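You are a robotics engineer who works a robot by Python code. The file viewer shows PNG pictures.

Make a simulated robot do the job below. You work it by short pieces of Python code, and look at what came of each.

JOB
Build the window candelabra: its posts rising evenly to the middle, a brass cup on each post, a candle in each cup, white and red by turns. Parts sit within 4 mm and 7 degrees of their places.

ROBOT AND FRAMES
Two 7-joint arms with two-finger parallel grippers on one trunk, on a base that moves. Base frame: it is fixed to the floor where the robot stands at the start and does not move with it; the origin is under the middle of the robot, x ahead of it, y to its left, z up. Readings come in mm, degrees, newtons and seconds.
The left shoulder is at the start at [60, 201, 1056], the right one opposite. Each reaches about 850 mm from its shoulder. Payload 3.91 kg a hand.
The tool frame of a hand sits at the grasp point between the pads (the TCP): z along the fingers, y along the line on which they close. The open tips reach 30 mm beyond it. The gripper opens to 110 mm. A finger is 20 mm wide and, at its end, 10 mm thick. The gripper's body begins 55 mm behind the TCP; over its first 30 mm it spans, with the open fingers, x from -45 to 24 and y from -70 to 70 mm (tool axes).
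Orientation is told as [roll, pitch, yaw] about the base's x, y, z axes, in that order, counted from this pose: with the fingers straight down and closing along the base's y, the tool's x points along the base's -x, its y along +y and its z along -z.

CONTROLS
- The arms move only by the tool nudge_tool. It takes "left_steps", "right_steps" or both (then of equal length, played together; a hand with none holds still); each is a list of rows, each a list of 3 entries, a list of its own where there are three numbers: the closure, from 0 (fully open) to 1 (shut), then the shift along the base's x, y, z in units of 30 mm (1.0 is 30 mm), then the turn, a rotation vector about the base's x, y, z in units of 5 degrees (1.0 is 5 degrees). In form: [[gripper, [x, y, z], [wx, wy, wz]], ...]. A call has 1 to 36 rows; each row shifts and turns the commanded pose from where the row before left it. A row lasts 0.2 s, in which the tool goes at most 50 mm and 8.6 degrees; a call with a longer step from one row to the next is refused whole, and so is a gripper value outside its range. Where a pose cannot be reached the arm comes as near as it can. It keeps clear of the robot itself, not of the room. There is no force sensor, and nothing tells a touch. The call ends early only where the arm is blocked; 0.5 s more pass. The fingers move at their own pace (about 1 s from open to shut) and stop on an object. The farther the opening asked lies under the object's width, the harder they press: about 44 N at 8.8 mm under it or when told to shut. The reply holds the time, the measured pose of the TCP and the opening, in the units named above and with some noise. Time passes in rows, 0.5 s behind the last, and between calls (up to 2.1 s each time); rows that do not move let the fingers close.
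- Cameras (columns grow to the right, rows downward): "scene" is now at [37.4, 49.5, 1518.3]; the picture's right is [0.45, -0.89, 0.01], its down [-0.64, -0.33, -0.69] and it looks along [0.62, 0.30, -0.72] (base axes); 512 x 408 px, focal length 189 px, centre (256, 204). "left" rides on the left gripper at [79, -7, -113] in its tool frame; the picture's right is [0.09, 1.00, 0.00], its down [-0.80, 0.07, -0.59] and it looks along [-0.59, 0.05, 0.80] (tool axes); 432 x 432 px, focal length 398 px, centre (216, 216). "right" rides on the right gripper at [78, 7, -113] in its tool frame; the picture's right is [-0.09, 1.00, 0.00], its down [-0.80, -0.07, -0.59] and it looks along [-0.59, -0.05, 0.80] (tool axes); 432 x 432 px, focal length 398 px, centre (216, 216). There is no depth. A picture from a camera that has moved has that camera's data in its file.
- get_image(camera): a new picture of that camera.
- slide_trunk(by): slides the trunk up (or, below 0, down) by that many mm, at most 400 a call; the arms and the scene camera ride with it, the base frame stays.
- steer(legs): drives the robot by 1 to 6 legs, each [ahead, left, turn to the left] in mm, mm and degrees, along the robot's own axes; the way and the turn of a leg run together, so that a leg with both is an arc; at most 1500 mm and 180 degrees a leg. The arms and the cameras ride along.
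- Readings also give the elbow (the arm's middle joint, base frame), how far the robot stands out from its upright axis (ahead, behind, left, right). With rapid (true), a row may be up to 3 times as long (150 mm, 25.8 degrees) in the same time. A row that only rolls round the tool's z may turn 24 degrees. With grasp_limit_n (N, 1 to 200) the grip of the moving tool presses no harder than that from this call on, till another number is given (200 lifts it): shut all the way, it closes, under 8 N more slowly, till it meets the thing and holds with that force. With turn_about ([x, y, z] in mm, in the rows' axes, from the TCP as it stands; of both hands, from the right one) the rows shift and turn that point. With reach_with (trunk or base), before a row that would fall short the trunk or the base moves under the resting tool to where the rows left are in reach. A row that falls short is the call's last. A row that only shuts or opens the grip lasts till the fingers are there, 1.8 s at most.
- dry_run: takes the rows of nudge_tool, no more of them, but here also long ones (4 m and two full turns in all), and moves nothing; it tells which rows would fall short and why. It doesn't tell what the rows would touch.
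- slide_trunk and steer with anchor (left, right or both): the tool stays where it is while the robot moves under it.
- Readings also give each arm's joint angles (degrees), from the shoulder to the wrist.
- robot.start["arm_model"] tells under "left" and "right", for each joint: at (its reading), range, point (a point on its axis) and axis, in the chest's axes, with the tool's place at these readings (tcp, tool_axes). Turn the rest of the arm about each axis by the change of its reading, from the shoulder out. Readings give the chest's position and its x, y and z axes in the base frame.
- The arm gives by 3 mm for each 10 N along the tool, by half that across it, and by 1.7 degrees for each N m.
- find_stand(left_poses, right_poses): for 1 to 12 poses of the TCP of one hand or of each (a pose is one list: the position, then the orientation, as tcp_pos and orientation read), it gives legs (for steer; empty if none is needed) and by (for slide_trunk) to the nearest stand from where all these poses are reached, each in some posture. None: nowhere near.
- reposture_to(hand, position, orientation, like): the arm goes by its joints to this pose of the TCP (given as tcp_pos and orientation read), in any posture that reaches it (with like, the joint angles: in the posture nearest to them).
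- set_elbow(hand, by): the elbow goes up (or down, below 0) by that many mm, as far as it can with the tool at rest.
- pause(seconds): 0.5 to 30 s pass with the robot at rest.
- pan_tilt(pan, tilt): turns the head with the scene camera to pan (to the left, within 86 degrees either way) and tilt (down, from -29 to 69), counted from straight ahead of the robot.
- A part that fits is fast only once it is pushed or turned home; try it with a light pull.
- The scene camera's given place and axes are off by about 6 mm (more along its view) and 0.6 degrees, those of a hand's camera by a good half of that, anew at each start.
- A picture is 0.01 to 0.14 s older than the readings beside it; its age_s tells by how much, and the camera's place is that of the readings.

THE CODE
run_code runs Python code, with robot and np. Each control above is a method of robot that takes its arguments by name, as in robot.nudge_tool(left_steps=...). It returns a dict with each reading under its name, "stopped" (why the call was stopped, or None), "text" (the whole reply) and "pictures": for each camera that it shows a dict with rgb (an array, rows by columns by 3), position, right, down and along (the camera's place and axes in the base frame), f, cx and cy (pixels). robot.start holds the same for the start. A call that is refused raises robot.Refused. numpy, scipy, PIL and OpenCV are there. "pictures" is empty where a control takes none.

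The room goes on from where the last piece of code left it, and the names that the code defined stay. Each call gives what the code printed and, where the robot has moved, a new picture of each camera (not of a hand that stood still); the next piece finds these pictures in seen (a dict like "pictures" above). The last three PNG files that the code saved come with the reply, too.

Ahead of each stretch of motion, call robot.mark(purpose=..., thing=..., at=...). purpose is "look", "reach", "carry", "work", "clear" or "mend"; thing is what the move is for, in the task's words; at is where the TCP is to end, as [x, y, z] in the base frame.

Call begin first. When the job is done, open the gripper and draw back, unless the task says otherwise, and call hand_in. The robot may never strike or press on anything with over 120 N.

Request:
begin()

```text
The code runs in /workdir/runs/start0.
t: 0.0
left_tcp_pos: [305.7, 467.5, 1109.4]
left_orientation: [0.1, -0.1, 0.0]
left_gripper_width: 110.0
left_joint angles: [27.1, -3.0, -3.9, 94.4, -18.1, 78.5, -28.9]
left_elbow: [44.1, 309.5, 1377.8]
right_tcp_pos: [443.3, 24.0, 1080.4]
right_orientation: [-0.1, -0.1, 0.0]
right_gripper_width: 110.0
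right_joint angles: [-40.7, 36.1, -7.9, 80.0, -11.8, 75.7, 38.1]
right_elbow: [209.7, -175.7, 1355.5]
trunk travel left (down, up): [-500.0, 90.0]
robot x, y, heading: [-1.0, -2.3, -0.1]
stands out: [495.0, 288.0, 538.0, 290.0]
chest position: [-5.4, 8.6, 1059.0]
chest axes: [[1.0, 0.0, 0.0053], [0.0, 1.0, -0.0077], [-0.0053, 0.0077, 1.0]]
head pan, tilt: [26.6, 46.2]
at 0 s; pictures: scene, right, left
```

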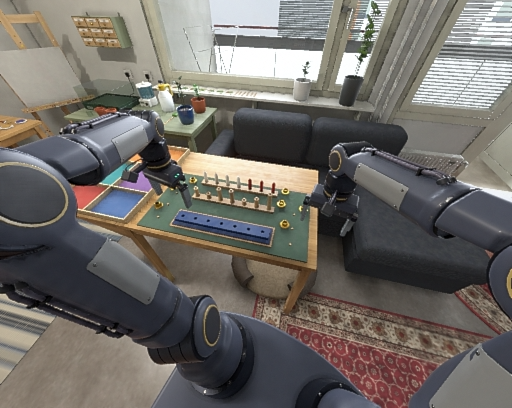

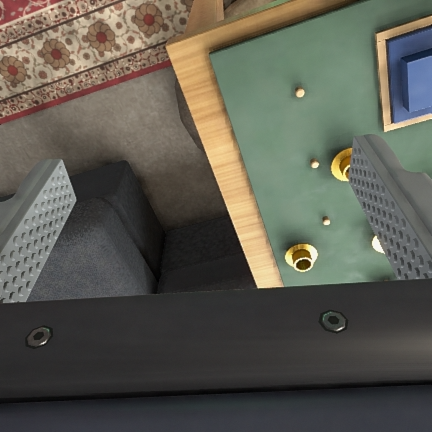

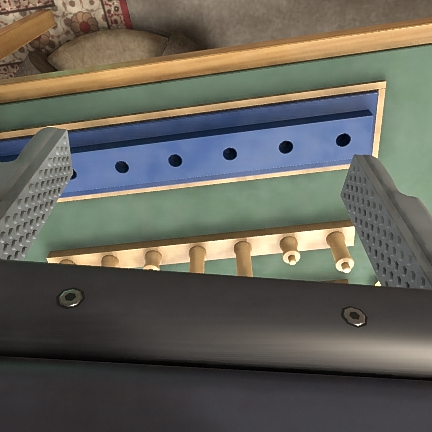

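```python
from PIL import Image
import numpy as np, cv2
S=robot.start
print(S.keys())
for k,v in S['pictures'].items():
    print(k,{a:(np.round(b,4).tolist() if a!='rgb' else b.shape) for a,b in v.items()})
print(S['arm_model'])
def crop(rgb,box,s,name):
    im=Image.fromarray(rgb).crop(box)
    im=im.resize((im.width*s,im.height*s),Image.BICUBIC); im.save(name)
crop(S['pictures']['scene']['rgb'],(130,150,330,280),6,'a.png')
crop(S['pictures']['left']['rgb'],(0,0,432,432),2,'b.png')
crop(S['pictures']['right']['rgb'],(0,0,432,432),2,'c.png')
```

```text
dict_keys(['stopped', 'text', 't', 'left_tcp_pos', 'left_orientation', 'left_gripper_width', 'left_joint angles', 'left_elbow', 'right_tcp_pos', 'right_orientation', 'right_gripper_width', 'right_joint angles', 'right_elbow', 'trunk travel left (down, up)', 'robot x, y, heading', 'stands out', 'chest position', 'chest axes', 'head pan, tilt', 'pictures', 'arm_model'])
scene {'position': [37.4, 49.5, 1518.3], 'right': [0.448, -0.894, 0.0093], 'down': [-0.6421, -0.3289, -0.6925], 'along': [0.6221, 0.3043, -0.7214], 'f': 188.6, 'cx': 256.0, 'cy': 204.0, 'age_s': 0.051, 'rgb': (408, 512, 3)}
right {'position': [363.7, 30.7, 1193.3], 'right': [0.0874, 0.9962, -0.0015], 'down': [0.8002, -0.0694, 0.5956], 'along': [0.5932, -0.0533, -0.8032], 'f': 397.8, 'cx': 216.0, 'cy': 216.0, 'age_s': 0.027, 'rgb': (432, 432, 3)}
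left {'position': [226.1, 462.2, 1222.1], 'right': [-0.0865, 0.9963, -0.0004], 'down': [0.8002, 0.0697, 0.5957], 'along': [0.5936, 0.0512, -0.8032], 'f': 397.8, 'cx': 216.0, 'cy': 216.0, 'age_s': 0.031, 'rgb': (432, 432, 3)}
{'left': {'at': [27.08, -3.03, -3.9, 94.42, -18.14, 78.46, -28.91], 'range': [[-129.0, 129.0], [-84.0, 118.0], [-147.0, 147.0], [2.0, 152.0], [-164.0, 164.0], [-115.0, 115.0], [-172.0, 172.0]], 'point': [[64.8, 139.3, -153.2], [65.6, 193.3, -1.6], [61.3, 225.0, 94.6], [51.4, 298.9, 319.2], [136.8, 346.5, 299.2], [318.5, 447.5, 256.7], [317.9, 448.6, 186.7]], 'axis': [[0.005, 0.3356, 0.942], [-0.4568, 0.8387, -0.2965], [0.042, -0.3125, -0.949], [-0.5161, 0.8065, -0.2885], [-0.8562, -0.4763, 0.2002], [-0.4829, 0.8755, 0.0175], [0.0086, -0.0152, 0.9999]], 'slides': [False, False, False, False, False, False, False], 'tcp': [316.7, 450.6, 51.7], 'tool_axes': [[-1.0, 0.0005, 0.0086], [0.0006, 0.9999, 0.0152], [-0.0086, 0.0152, -0.9999]]}, 'right': {'at': [-40.71, 36.15, -7.87, 80.04, -11.84, 75.73, 38.05], 'range': [[-129.0, 129.0], [-84.0, 118.0], [-147.0, 147.0], [2.0, 152.0], [-164.0, 164.0], [-115.0, 115.0], [-172.0, 172.0]], 'point': [[64.7, -153.2, -155.4], [65.5, -209.5, -4.7], [111.3, -201.7, 85.4], [218.2, -183.3, 295.7], [294.2, -123.3, 271.3], [455.7, 4.1, 219.3], [455.1, 5.1, 149.3]], 'axis': [[-0.0049, 0.3501, -0.9367], [-0.6509, 0.71, 0.2688], [0.4518, 0.0776, 0.8887], [-0.5612, 0.7991, 0.2155], [0.7612, 0.6006, -0.2448], [-0.616, 0.7876, 0.0169], [-0.0091, 0.0144, -0.9999]], 'slides': [False, False, False, False, False, False, False], 'tcp': [453.9, 7.0, 14.4], 'tool_axes': [[-1.0, 0.0004, 0.0091], [0.0005, 0.9999, 0.0144], [-0.0091, 0.0144, -0.9999]]}}
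at 0 s; pictures: a.png, b.png, c.png
```

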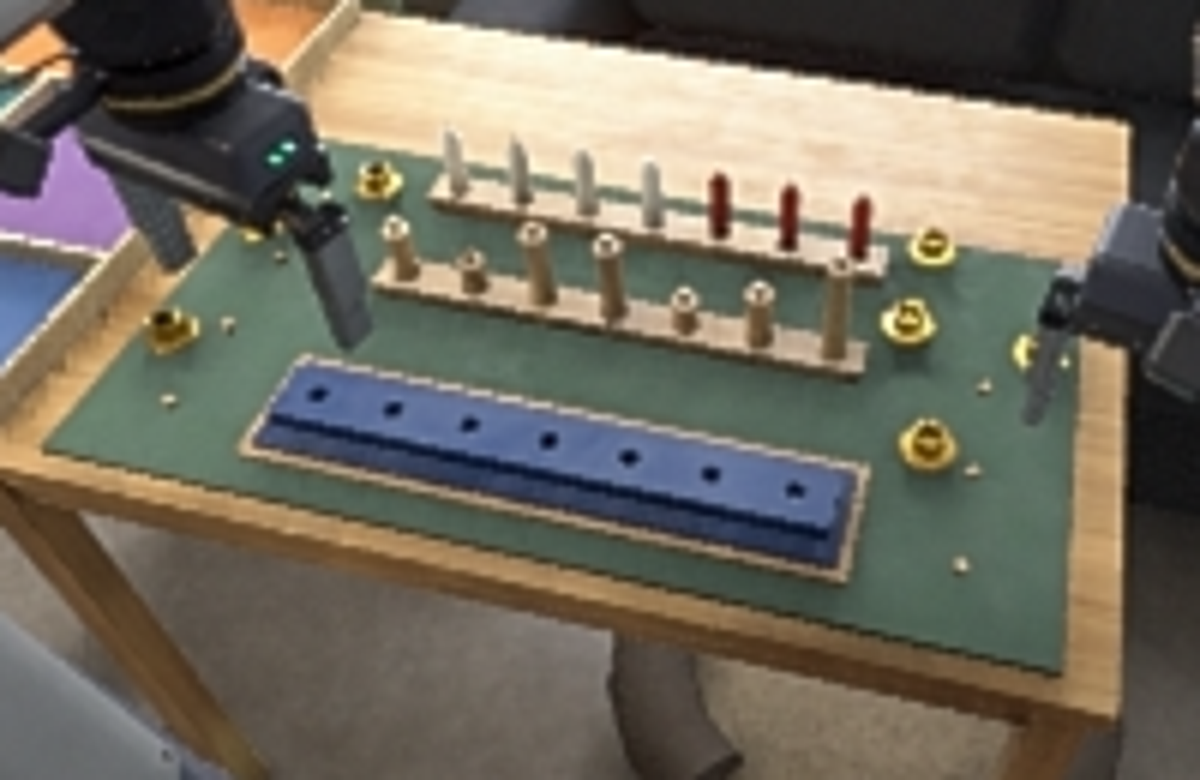

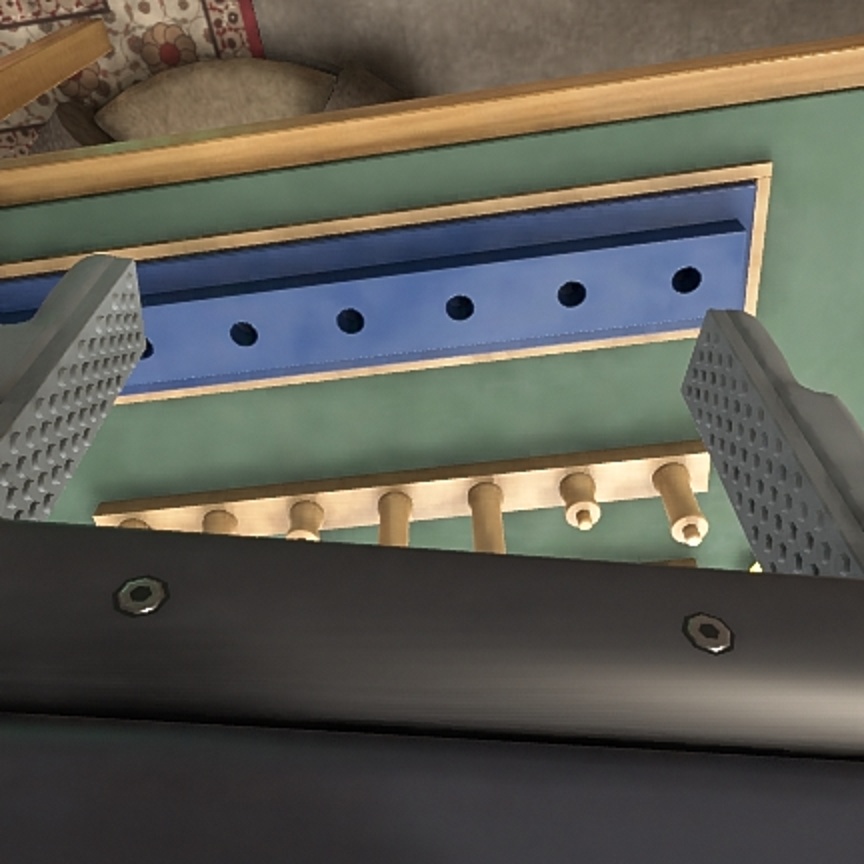

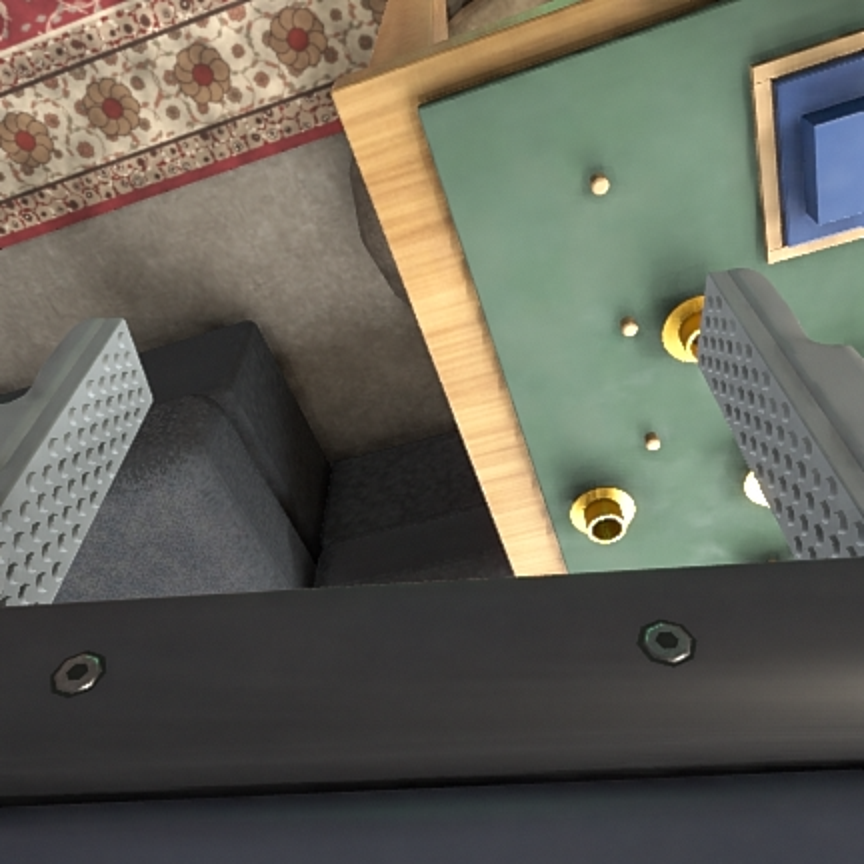

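```python
def ray(c,u,v):
    d=np.array(c['along'])+np.array(c['right'])*(u-c['cx'])/c['f']+np.array(c['down'])*(v-c['cy'])/c['f']
    return np.array(c['position'],float),d/np.linalg.norm(d)
def onz(c,u,v,z):
    p,d=ray(c,u,v); return p+d*(z-p[2])/d[2]
def proj(c,P):
    q=np.array(P,float)-np.array(c['position']); z=q@np.array(c['along'])
    return np.array([c['cx']+c['f']*(q@np.array(c['right']))/z,c['cy']+c['f']*(q@np.array(c['down']))/z])
def tri(obs):
    A=np.zeros((3,3));b=np.zeros(3);R=[]
    for c,u,v in obs:
        p,d=ray(c,u,v);M=np.eye(3)-np.outer(d,d);A+=M;b+=M@p;R.append((M,p))
    X=np.linalg.solve(A,b)
    return X,[round(float(np.linalg.norm(M@(X-p))),1) for M,p in R]
np.set_printoptions(precision=1,suppress=True,linewidth=160)
P0=S['pictures'];sc=P0['scene'];L0=P0['left'];R0=P0['right']
s6=lambda x,y:(sc,x/6+130,y/6+150)
hs=[(318,394),(393,409),(470,424),(548,440),(628,456),(711,473),(796,490)]
hl=[(686,280),(571,294),(459,308),(350,321),(243,334)]
for a,b in zip(hs,hl): print('hole',tri([s6(*a),(L0,b[0]/2,b[1]/2)]))
print('post tips',tri([s6(396,222),(L0,693/2,537/2)]),tri([s6(471,254),(L0,583/2,518/2)]))
print('frame corner',tri([s6(241,453),(L0,772/2,163/2)]))
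for a,b in [((961,565),(600,185)),((973,470),(630,327)),((984,386),(653,442)),((1060,674),(420,103)),((1117,718),(333,92)),((849,582),(752,66))]:
    print('R',tri([s6(*a),(R0,b[0]/2,b[1]/2)]))
ims=[robot.get_image(camera='scene') for i in range(1)]
print(ims[0].keys(), ims[0]['text'])
```

```text
hole (array([403.6, 614.5, 829.6]), [0.6, 0.6])
hole (array([420.6, 555.8, 824. ]), [1.3, 1.3])
hole (array([437.8, 495.4, 819.3]), [2.0, 2.0])
hole (array([454. , 433.9, 815.5]), [2.4, 2.4])
hole (array([470. , 371.2, 813.1]), [2.8, 2.8])
post tips (array([561.4, 654.9, 866.2]), [4.4, 4.4]) (array([575.8, 592. , 841.4]), [5.8, 5.8])
frame corner (array([347.5, 654.8, 795.4]), [0.1, 0.1])
R (array([515.3, 107.7, 784.3]), [3.2, 3.2])
R (array([604.4, 129. , 780.9]), [3.6, 3.6])
R (array([704.3, 152.5, 767. ]), [4.1, 4.1])
R (array([465.5,  17.6, 783.8]), [2.3, 2.3])
R (array([459.4, -26.5, 771.1]), [1.7, 1.7])
R (array([463.9, 177.3, 784.3]), [2.7, 2.7])
dict_keys(['stopped', 'text', 'taken', 'pictures']) taken
at 0 s; pictures: none, as the robot has not moved
```

```python
th=np.radians(15.3); ex=np.array([np.cos(th),np.sin(th),0]); ey=np.array([-np.sin(th),np.cos(th),0])
def tf(P): return np.array([P@ex,P@ey,P[2]])
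items={'holes':(hs,818),
'postfeet':([(404,272),(473,286),(541,298),(612,313),(684,327),(759,341),(835,355)],797),
'candlefeet':([(459,190),(522,200),(587,211),(653,222),(720,234),(788,245),(858,256)],797),
'cups':([(378,184),(255,232),(171,333),(932,249),(908,324),(1035,353),(928,448)],790),
'pegs':([(280,257),(228,324),(169,401),(961,565),(973,470),(984,386)],792),
'mat':([(45,449),(1060,674),(1085,262)],785),'table':([(1117,718),(1130,124),(0,470)],783)}
for k,(pts,z) in items.items():
    print(k)
    for p in pts:
        P=onz(*s6(*p),z);print('  ',P,tf(P))
fr=[robot.get_image(camera='scene')['pictures']['scene']['rgb'].astype(float) for i in range(12)]
av=np.mean(fr,0).astype(np.uint8)
crop(av,(180,165,290,225),10,'a.png')
crop(av,(100,150,400,380),4,'b.png')
```

```text
holes
   [410.4 624.1 818. ] [560.5 493.7 818. ]
   [425.4 560.4 818. ] [558.2 428.3 818. ]
   [440.8 496.6 818. ] [556.2 362.7 818. ]
   [455.4 433.  818. ] [553.5 297.5 818. ]
   [470.3 369.5 818. ] [551.1 232.3 818. ]
   [485.1 305.  818. ] [548.4 166.1 818. ]
   [500.3 240.6 818. ] [546. 100. 818.]
postfeet
   [571.  671.9 797. ] [728.  497.4 797. ]
   [584.8 604.4 797. ] [723.6 428.7 797. ]
   [600.1 540.8 797. ] [721.5 363.3 797. ]
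   [613.1 474.  797. ] [716.4 295.4 797. ]
   [627.2 408.6 797. ] [712.8 228.6 797. ]
   [642.3 342.2 797. ] [709.8 160.6 797. ]
   [657.4 276.6 797. ] [707.   93.3 797. ]
candlefeet
   [689.8 698.9 797. ] [849.8 492.1 797. ]
   [705.6 634.6 797. ] [848.1 425.9 797. ]
   [720.8 568.9 797. ] [845.4 358.5 797. ]
   [736.2 503.5 797. ] [842.9 291.4 797. ]
   [750.4 437.8 797. ] [839.3 224.3 797. ]
   [766.  373.3 797. ] [837.3 157.9 797. ]
   [782.2 308.2 797. ] [835.8  90.8 797. ]
cups
   [666.6 783.3 790. ] [849.6 579.6 790. ]
   [555.4 840.5 790. ] [757.5 664.2 790. ]
   [421.  809.8 790. ] [619.8 670.  790. ]
   [830.8 251.6 790. ] [867.8  23.5 790. ]
   [727.4 235.8 790. ] [763.8  35.5 790. ]
   [745.2 124.1 790. ] [751.5 -77.  790. ]
   [604.6 170.6 790. ] [628.2   5.  790. ]
pegs
   [538.  792.3 792. ] [728.  622.2 792. ]
   [450.8 771.5 792. ] [638.4 625.2 792. ]
   [362.4 749.8 792. ] [547.4 627.6 792. ]
   [511.9 110.1 792. ] [522.8 -28.9 792. ]
   [598.7 130.7 792. ] [611.9 -31.9 792. ]
   [686.7 151.3 792. ] [702.3 -35.3 792. ]
mat
   [283.5 806.5 785. ] [486.2 703.1 785. ]
   [464.8  20.  785. ] [ 453.6 -103.4  785. ]
   [885.7 116.7 785. ] [ 885.1 -121.1  785. ]
table
   [452.3 -23.6 783. ] [ 430.1 -142.1  783. ]
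   [1127.7  132.1  783. ] [1122.6 -170.1  783. ]
   [253.4 822.8 783. ] [461.5 726.7 783. ]
at 0 s; pictures: a.png, b.png
```

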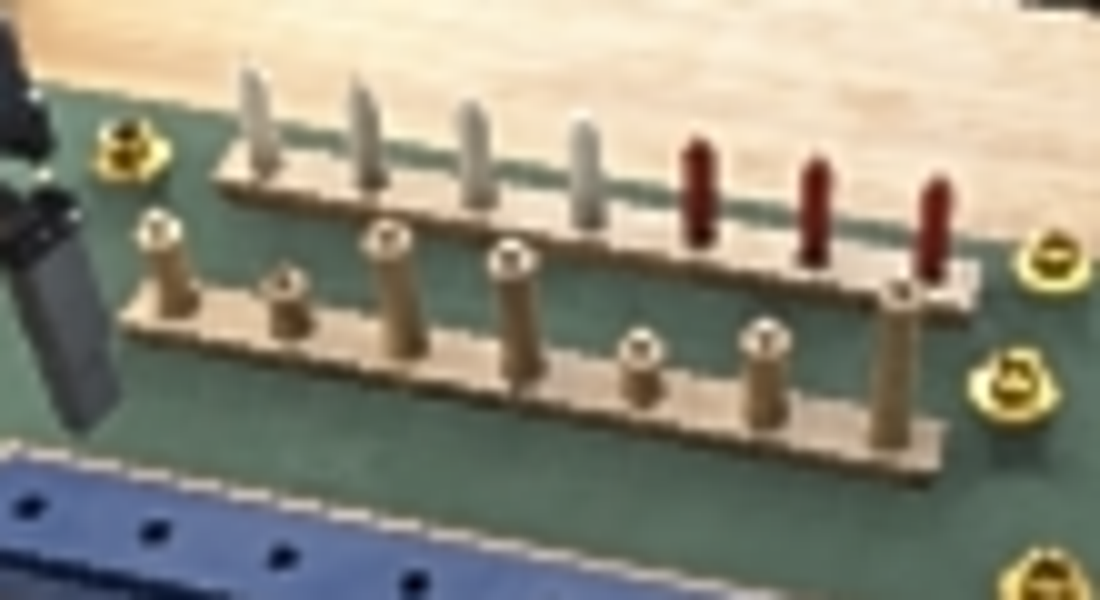

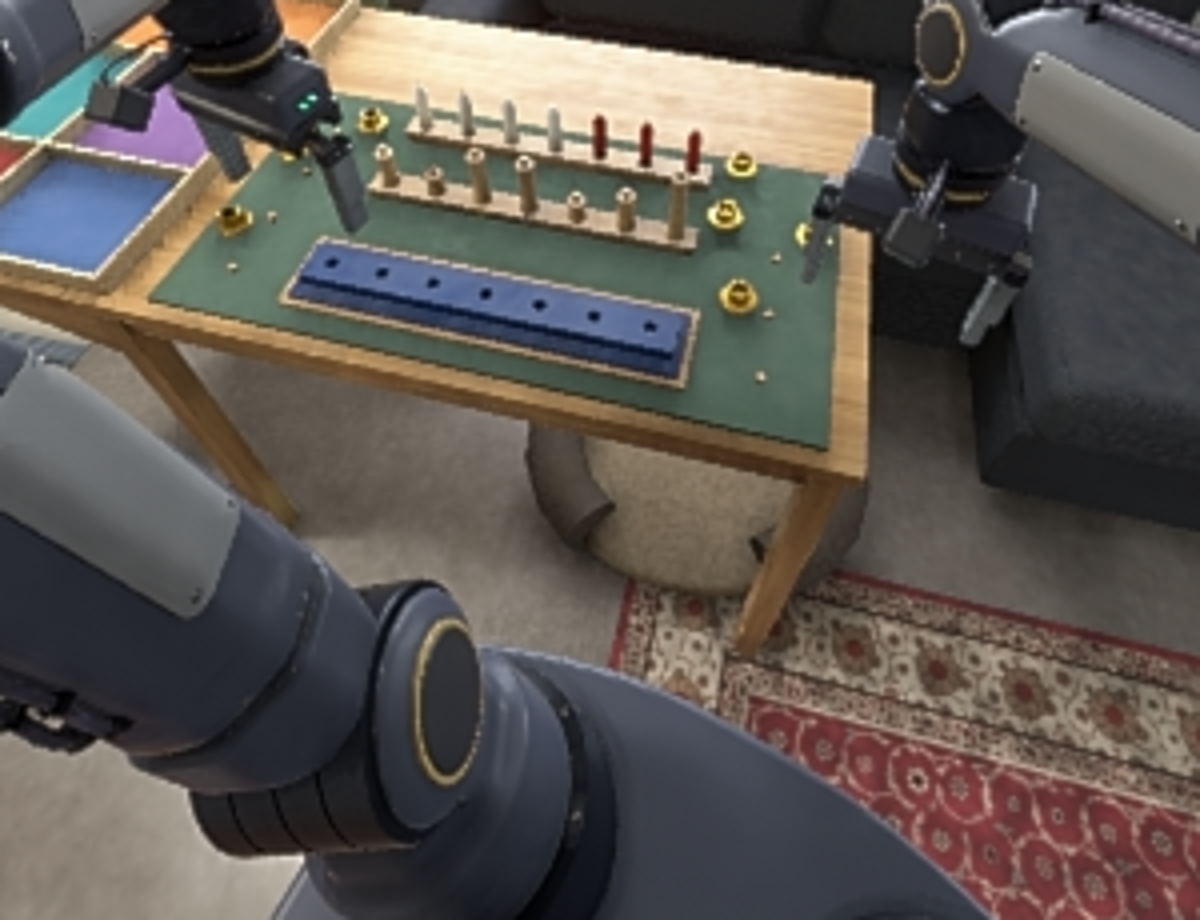

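```python
hp=np.array([onz(L0,b[0]/2,b[1]/2,820) for b in hl]);print(hp,np.linalg.norm(np.diff(hp,axis=0),axis=1)); d=hp[0]-hp[-1];print(np.degrees(np.arctan2(-d[0],d[1])))
s4=lambda x,y:(sc,x/4+100,y/4+150)
for n,p,z in [('bed left',(527,460),100),('bedfl',(570,545),50),('bedfront',(700,595),30),('bedfront',(700,595),120),('leg L',(290,525),0),('legR',(748,652),0),('sofa',(985,485),0),('sofa2',(1200,525),0)]:
    P=onz(*s4(*p),z);print(n,P,tf(P))
Lp=[[667,783,815,0,0,13.5],[421,810,815,0,0,13.5],[690,699,850,0,0,13.5],[736,503,920,0,0,13.5],[455,433,1050,0,0,13.5],[410,624,850,0,0,13.5],[613,474,850,0,0,13.5]]
Rp=[[831,252,815,0,0,13.5],[745,124,815,0,0,13.5],[750,438,920,0,0,13.5],[455,433,1050,0,0,13.5],[500,240,850,0,0,13.5]]
r=robot.find_stand(left_poses=Lp,right_poses=Rp);print(r)
r=robot.find_stand(left_poses=Lp+Rp);print(r)
```

```text
[[407.2 618.3 820. ]
 [421.1 556.7 820. ]
 [435.2 495.5 820. ]
 [448.8 434.4 820. ]
 [462.6 373.2 820. ]] [63.1 62.9 62.5 62.8]
12.739990755703845
bed left [572.  518.3 100. ] [688.5 349.  100. ]
bedfl [481.9 371.9  50. ] [562.9 231.6  50. ]
bedfront [517.5 117.8  30. ] [530.3 -23.   30. ]
bedfront [488.5 113.6 120. ] [501.2 -19.3 120. ]
leg L [279.3 900.1   0. ] [506.9 794.5   0. ]
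legR [477.5   5.1   0. ] [ 461.9 -121.     0. ]
sofa [ 994.4 -329.8    0. ] [ 872.1 -580.5    0. ]
sofa2 [1104.2 -731.     0. ] [ 872.1 -996.4    0. ]
{'stopped': None, 'text': 'legs: None\nby: None', 'legs': None, 'by': None, 'pictures': {}}
{'stopped': None, 'text': 'legs: [[150.0, 225.0, 0.0], [0.0, 0.0, -30.0]]\nby: 0.0', 'legs': [[150.0, 225.0, 0.0], [0.0, 0.0, -30.0]], 'by': 0.0, 'pictures': {}}
at 0 s; pictures: scene
```

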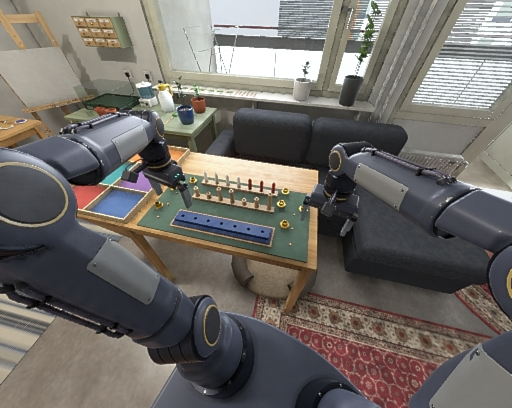

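```python
th=np.radians(13.0); ex=np.array([np.cos(th),np.sin(th),0]); ey=np.array([-np.sin(th),np.cos(th),0])
for k,(pts,z) in items.items():
    print(k,[tf(onz(*s6(*p),z))[:2].round().tolist() for p in pts])
def fs(**k):
    r=robot.find_stand(**k);print(r['legs'],r['by'])
    if r['legs']:
        x=np.array([-1,-2.3,0.]);h=0
        for a,b,c in r['legs']:
            x=x+np.array([a*np.cos(h)-b*np.sin(h),a*np.sin(h)+b*np.cos(h),0]);h+=np.radians(c)
        print('   ',x,tf(x),np.degrees(h))
fs(left_poses=Lp);fs(right_poses=Rp)
fs(left_poses=Lp[:3],right_poses=Rp[:2]);fs(left_poses=Lp[:1],right_poses=Rp[:1])
fs(left_poses=[[571,672,850,0,0,13]],right_poses=[[657,276,850,0,0,13]])
fs(left_poses=[[690,699,850,0,0,13]],right_poses=[[782,308,850,0,0,13]])
fs(left_poses=[[667,783,815,0,-10,13]],right_poses=[[831,252,815,0,-10,13]])
fs(right_poses=Lp+Rp)
```

```text
holes [[540.0, 516.0], [541.0, 450.0], [541.0, 385.0], [541.0, 320.0], [541.0, 254.0], [541.0, 188.0], [542.0, 122.0]]
postfeet [[707.0, 526.0], [706.0, 457.0], [706.0, 392.0], [704.0, 324.0], [703.0, 257.0], [703.0, 189.0], [703.0, 122.0]]
candlefeet [[829.0, 526.0], [830.0, 460.0], [830.0, 392.0], [831.0, 325.0], [830.0, 258.0], [830.0, 191.0], [831.0, 124.0]]
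cups [[826.0, 613.0], [730.0, 694.0], [592.0, 694.0], [866.0, 58.0], [762.0, 66.0], [754.0, -47.0], [627.0, 30.0]]
pegs [[702.0, 651.0], [613.0, 650.0], [522.0, 649.0], [524.0, -8.0], [613.0, -7.0], [703.0, -7.0]]
mat [[458.0, 722.0], [457.0, -85.0], [889.0, -86.0]]
table [[435.0, -125.0], [1129.0, -125.0], [432.0, 745.0]]
[[150.0, 300.0, 0.0]] 0.0
    [149.  297.7   0. ] [212.1 256.6   0. ] 0.0
[[150.0, 150.0, 0.0], [0.0, 0.0, 60.0]] 0.0
    [149.  147.7   0. ] [178.4 110.4   0. ] 59.99999999999999
[[150.0, 450.0, 0.0], [0.0, 0.0, 15.0]] 0.0
    [149.  447.7   0. ] [245.9 402.7   0. ] 14.999999999999998
[[150.0, 450.0, 0.0], [0.0, 0.0, 15.0]] 0.0
    [149.  447.7   0. ] [245.9 402.7   0. ] 14.999999999999998
[[150.0, 225.0, 0.0]] 0.0
    [149.  222.7   0. ] [195.3 183.5   0. ] 0.0
[[150.0, 450.0, 0.0], [0.0, 0.0, 15.0]] 0.0
    [149.  447.7   0. ] [245.9 402.7   0. ] 14.999999999999998
[[150.0, 375.0, 0.0], [0.0, 0.0, 15.0]] 0.0
    [149.  372.7   0. ] [229.  329.6   0. ] 14.999999999999998
[[150.0, 525.0, 0.0], [0.0, 0.0, 30.0]] 0.0
    [149.  522.7   0. ] [262.8 475.8   0. ] 29.999999999999996
at 0 s; pictures: scene
```

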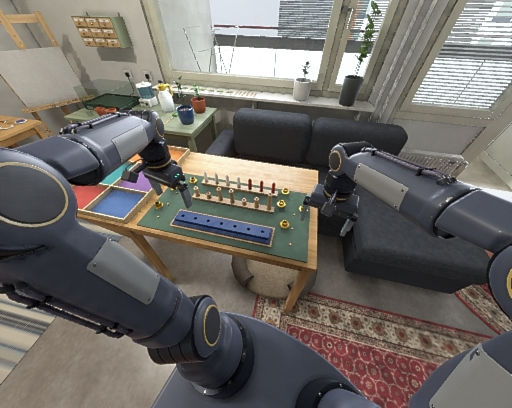

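```python
from scipy.spatial.transform import Rotation as Rot
from scipy.optimize import least_squares
AM=S['arm_model']
def fk(h,q):
    m=AM[h];R=np.eye(3);t=np.zeros(3);pts=[]
    for i in range(7):
        a=np.array(m['axis'][i]);a=a/np.linalg.norm(a);p=np.array(m['point'][i])
        pts.append(R@p+t)
        Ri=Rot.from_rotvec(a*np.radians(q[i]-m['at'][i])).as_matrix()
        t=R@(p-Ri@p)+t;R=R@Ri
    return R@np.array(m['tcp'])+t,R@np.array(m['tool_axes']).T,pts
for e in [2,10,20,30,40,50,60,94,130,150]:
    q=list(AM['left']['at']);q[3]=e;_,_,pts=fk('left',q);print(e,np.linalg.norm(pts[5]-pts[1]).round())
R0m=np.diag([-1.,1,-1])
def ik(h,P,Rt,q0=None):
    m=AM[h];q0=np.array(m['at'] if q0 is None else q0);lo,hi=np.array(m['range']).T
    def f(q):
        p,R,_=fk(h,q);return np.r_[p-P,Rot.from_matrix(R@Rt.T).as_rotvec()*300,(q-q0)*0.01]
    s=least_squares(f,q0,bounds=(lo,hi));return s.x,np.linalg.norm(s.fun[:6])
for st in [(240,360)]:
  for h,pts in [('left',[(826,613,815),(730,694,815),(592,694,815),(830,526,850),(830,392,850),(830,325,850),(541,516,850),(541,320,900),(541,320,1050),(541,122,850)]),('right',[(866,58,815),(866,58,900),(754,-47,815),(830,325,850),(830,258,850),(541,122,850),(541,320,900),(541,320,1050)])]:
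    for p in pts:
        P=np.array([p[0]-st[0]+5,p[1]-st[1]-8,p[2]-1059]);q,e=ik(h,P,R0m);print(h,p,q,round(e,1))
```

```text
2 650.0
10 648.0
20 640.0
30 628.0
40 611.0
50 589.0
60 563.0
94 444.0
130 276.0
150 170.0
left (826, 613, 815) [  3.3  57.9  -5.8  71.  -19.   50.3   5.8] 0.0
left (730, 694, 815) [ 12.2  45.1  -7.9  92.2 -21.1  38.6  -1.5] 0.0
left (592, 694, 815) [ 10.9  32.9 -17.2 120.7 -24.3  20.6  -2.5] 0.0
left (830, 526, 850) [ -6.5  57.7  -5.3  70.6 -18.7  54.3  14.9] 0.0
left (830, 392, 850) [-19.2  66.1  -4.9  62.5 -16.9  58.2  26.8] 0.0
left (830, 325, 850) [-24.7  72.1  -4.2  53.8 -15.9  62.6  31.5] 0.0
left (541, 516, 850) [-35.1  35.  -28.6 136.  -12.2  16.1  22.3] 0.0
left (541, 320, 900) [-52.1  41.7  -8.2 116.2 -14.1  37.1  57.6] 0.0
left (541, 320, 1050) [-40.5  25.1  13.1 105.5 -18.9  67.1  63.1] 0.0
left (541, 122, 850) [-63.4  69.7  -5.6  79.3  -6.   48.3  65.3] 0.0
right (866, 58, 815) [  6.8  63.1  -8.4  55.5 -14.8  58.4  -2.9] 0.0
right (866, 58, 900) [  3.4  55.4  -9.4  55.1 -13.6  67.   -3.6] 0.0
right (754, -47, 815) [ 18.4  47.5  -9.3  79.8 -16.5  45.4 -13.4] 0.0
right (830, 325, 850) [-20.8  66.   -8.5  62.8 -14.   58.1  25. ] 0.0
right (830, 258, 850) [-15.   61.2  -9.1  68.1 -15.   55.4  19.3] 0.0
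right (541, 122, 850) [-13.7  26.1 -24.5 136.3 -31.4  18.9  21.4] 0.0
right (541, 320, 900) [-46.5  33.6 -13.2 126.4 -17.6  33.6  50.4] 0.0
right (541, 320, 1050) [-47.6  14.3  -5.5 114.5 -15.3  65.9  50.1] 0.0
at 0 s; pictures: none, as the robot has not moved
```

```python
LOG=[]
def keep(tag,cam,r=None):
    p=robot.get_image(camera=cam)['pictures'][cam]; p['tag']=tag;p['cam']=cam;LOG.append(p);return p
tgt=220*ex+340*ey
robot.mark(purpose='reach',thing='posts in their rack',at=(tgt+443*ex+24*ey+[0,0,1080]).round().tolist())
r=robot.steer(legs=[[182,365,13.1]]);print(r['text'])
r=robot.pan_tilt(pan=0,tilt=56);print(r['text'])
```

```text
t: 3.0
left_tcp_pos: [330.9, 908.9, 1108.2]
left_orientation: [-0.1, -0.2, 13.1]
left_gripper_width: 110.0
left_joint angles: [27.9, -3.2, -5.0, 94.0, -17.3, 78.4, -31.0]
left_elbow: [108.3, 695.9, 1379.0]
right_tcp_pos: [566.1, 508.2, 1077.7]
right_orientation: [-0.1, 0.0, 13.1]
right_gripper_width: 110.0
right_joint angles: [-42.0, 36.2, -7.8, 79.8, -12.1, 76.3, 39.4]
right_elbow: [380.5, 266.6, 1358.4]
trunk travel left (down, up): [-500.0, 90.0]
robot x, y, heading: [137.7, 384.1, 13.1]
stands out: [497.0, 287.0, 537.0, 298.0]
chest position: [138.4, 385.4, 1055.1]
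chest axes: [[0.9738, 0.2275, -0.0013], [-0.2275, 0.9738, -0.001], [0.001, 0.0013, 1.0]]
head pan, tilt: [26.6, 46.2]
t: 4.3
left_tcp_pos: [331.1, 908.8, 1108.2]
left_orientation: [-0.1, -0.2, 13.1]
left_gripper_width: 110.0
left_joint angles: [27.9, -3.2, -4.9, 94.0, -17.3, 78.4, -31.0]
left_elbow: [108.3, 695.9, 1379.0]
right_tcp_pos: [566.3, 508.0, 1077.6]
right_orientation: [-0.1, 0.0, 13.1]
right_gripper_width: 110.0
right_joint angles: [-42.0, 36.2, -7.8, 79.8, -12.1, 76.3, 39.4]
right_elbow: [380.5, 266.6, 1358.4]
trunk travel left (down, up): [-500.0, 90.0]
robot x, y, heading: [137.7, 384.0, 13.0]
stands out: [497.0, 287.0, 537.0, 298.0]
chest position: [138.4, 385.4, 1055.1]
chest axes: [[0.9738, 0.2274, -0.0014], [-0.2274, 0.9738, -0.001], [0.0011, 0.0013, 1.0]]
head pan, tilt: [0.1, 56.0]
at 4 s; pictures: scene, right, left
```

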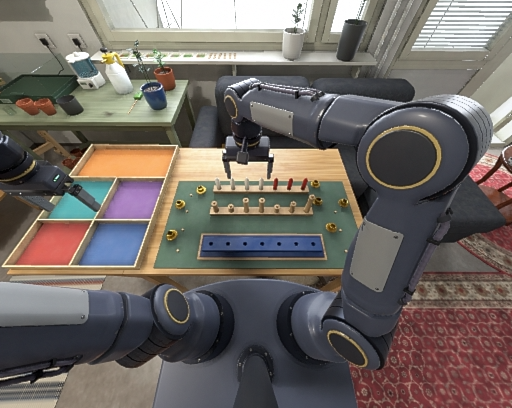

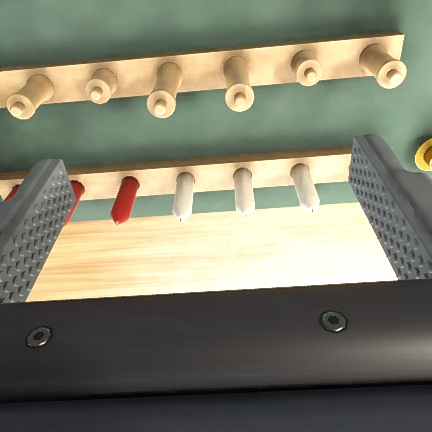

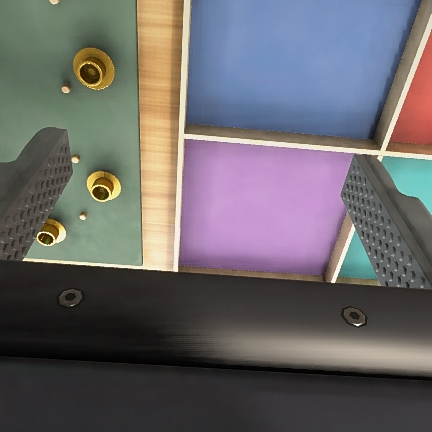

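```python
def avg(cam,n=6,tag=''):
    ps=[robot.get_image(camera=cam)['pictures'][cam] for i in range(n)]
    c=dict(ps[-1]);c['rgb']=np.mean([p['rgb'].astype(float) for p in ps],0).round().astype(np.uint8)
    for k in ['position','right','down','along']: c[k]=np.mean([p[k] for p in ps],0)
    c['tag']=tag;c['cam']=cam;c['sd']=np.std([p['position'] for p in ps],0);LOG.append(c);return c
sc1=avg('scene',10,'sc1');R1=avg('right',6,'R1');L1=avg('left',6,'L1')
print(R1['sd'],R1['position'],sc1['position'])
crop(sc1['rgb'],(160,170,360,280),7,'a.png')
crop(R1['rgb'],(0,20,216,240),5,'b.png')
crop(R1['rgb'],(216,20,432,240),5,'c.png')
```

```text
[0. 0. 0.] [ 486.8  496.3 1191.9] [ 182.9  395.6 1501.8]
at 4 s; pictures: a.png, b.png, c.png
```

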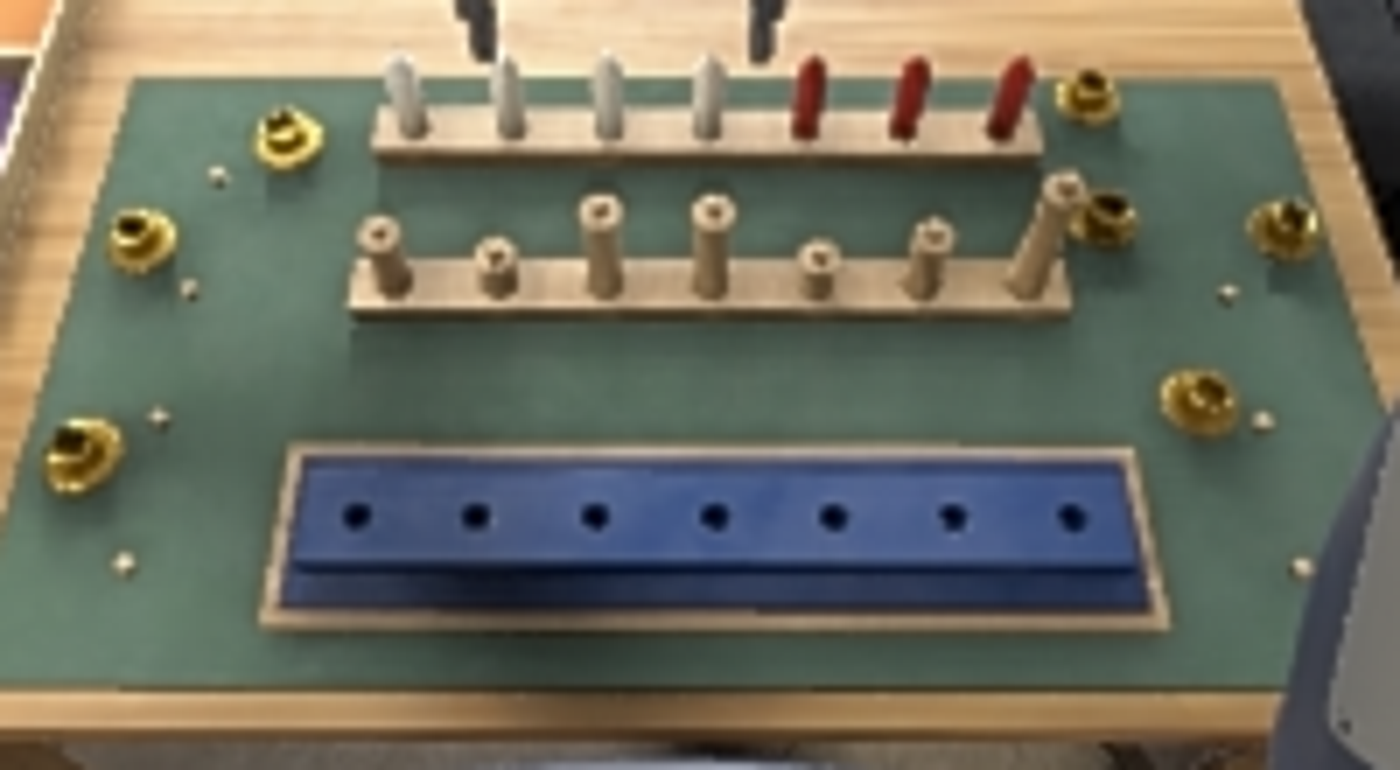

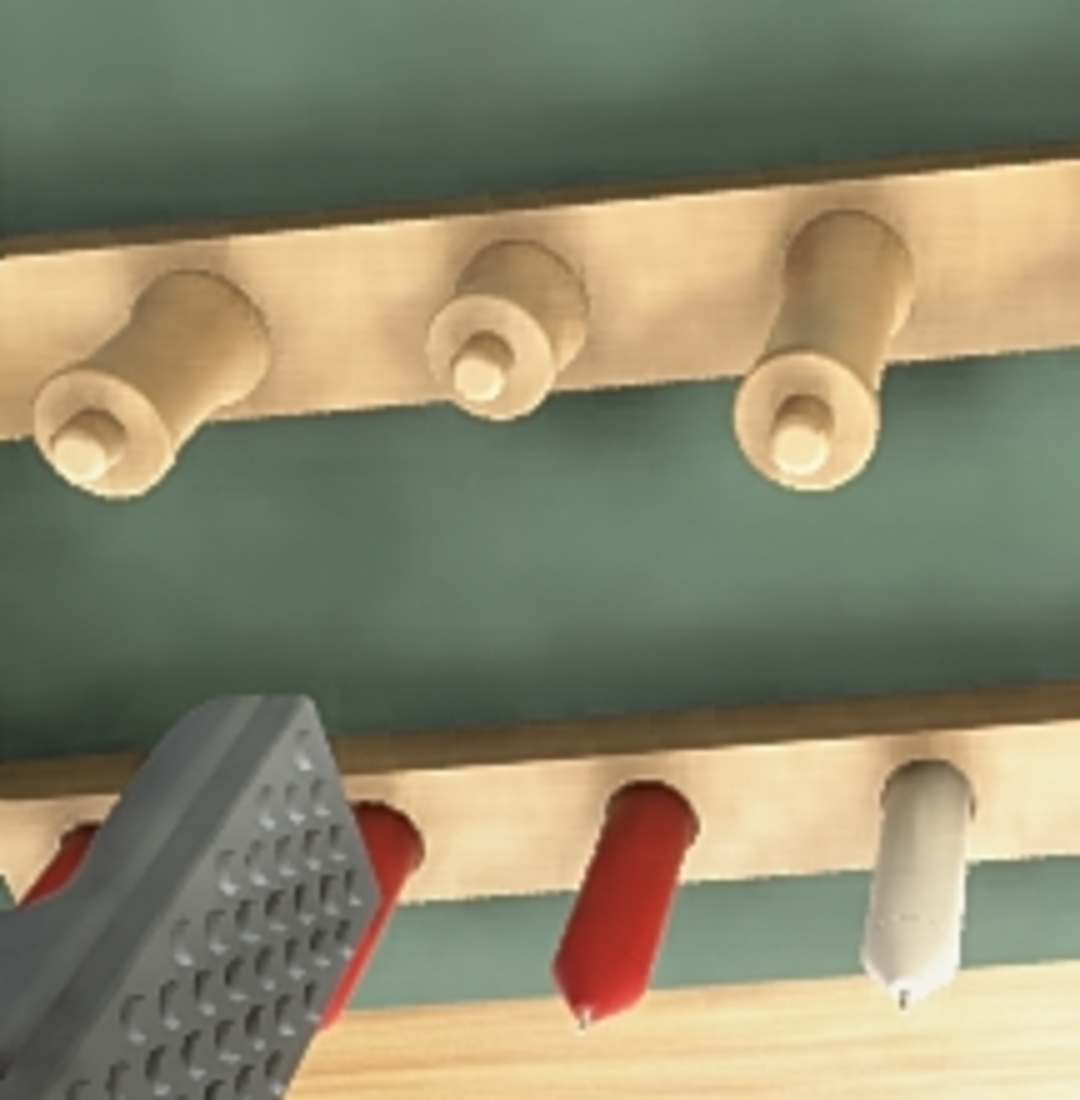

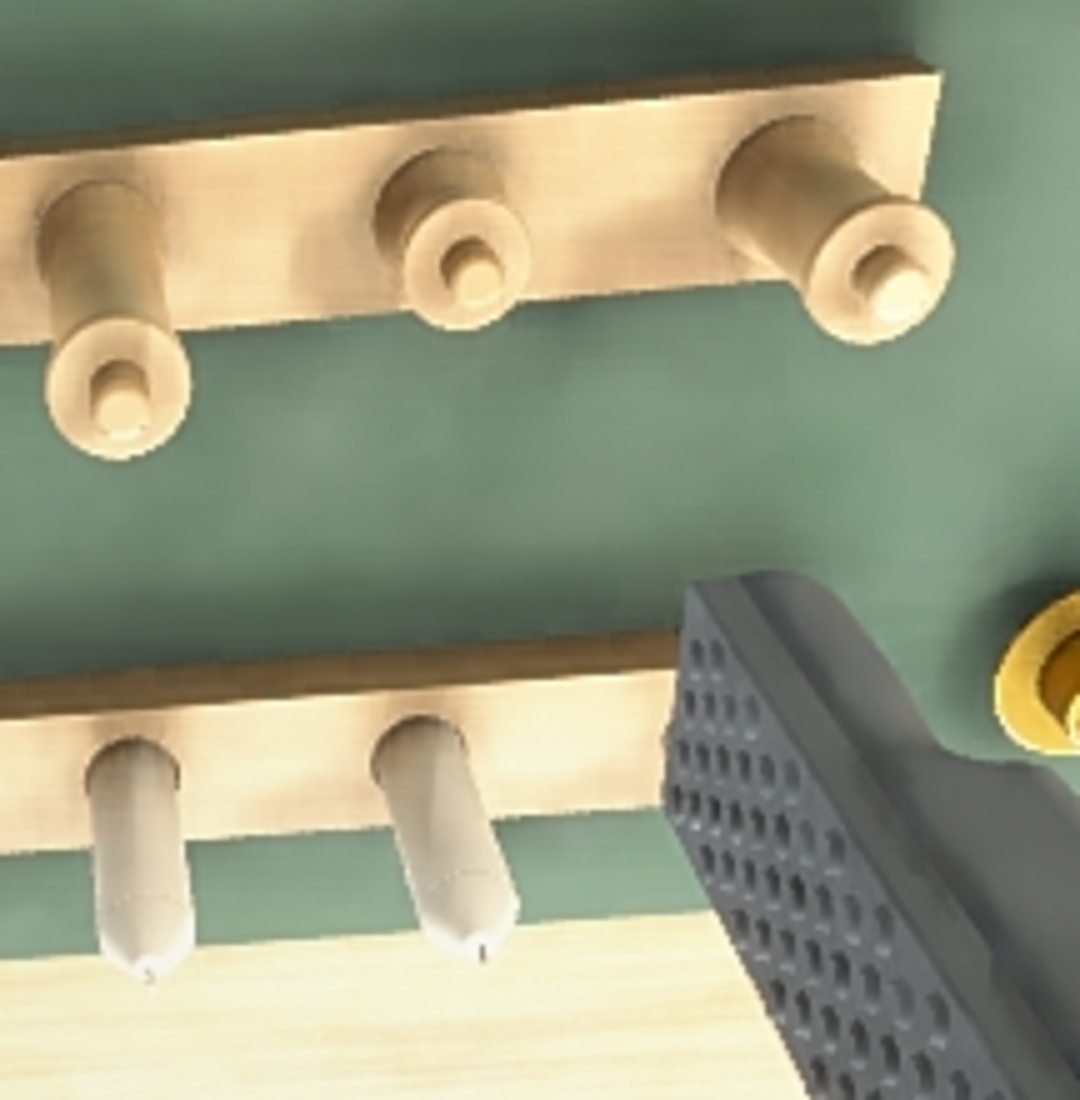

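```python
crop(L1['rgb'],(0,0,180,270),4,'a.png')
def mosaic(lst,name,s=8,w=60):
    W=Image.new('RGB',(w*s*min(len(lst),3),w*s*((len(lst)+2)//3)))
    for i,(c,x,y) in enumerate(lst):
        W.paste(Image.fromarray(c['rgb']).crop((x,y,x+w,y+w)).resize((w*s,w*s),Image.BICUBIC),((i%3)*w*s,(i//3)*w*s))
    W.save(name)
mosaic([(R1,30,150),(R1,340,125),(R0,270,230),(L1,30,120),(L1,330,145),(L1,64,38)],'b.png')
crop(L0['rgb'],(216,70,400,290),5,'c.png')
```

```text
at 4 s; pictures: a.png, b.png, c.png
```

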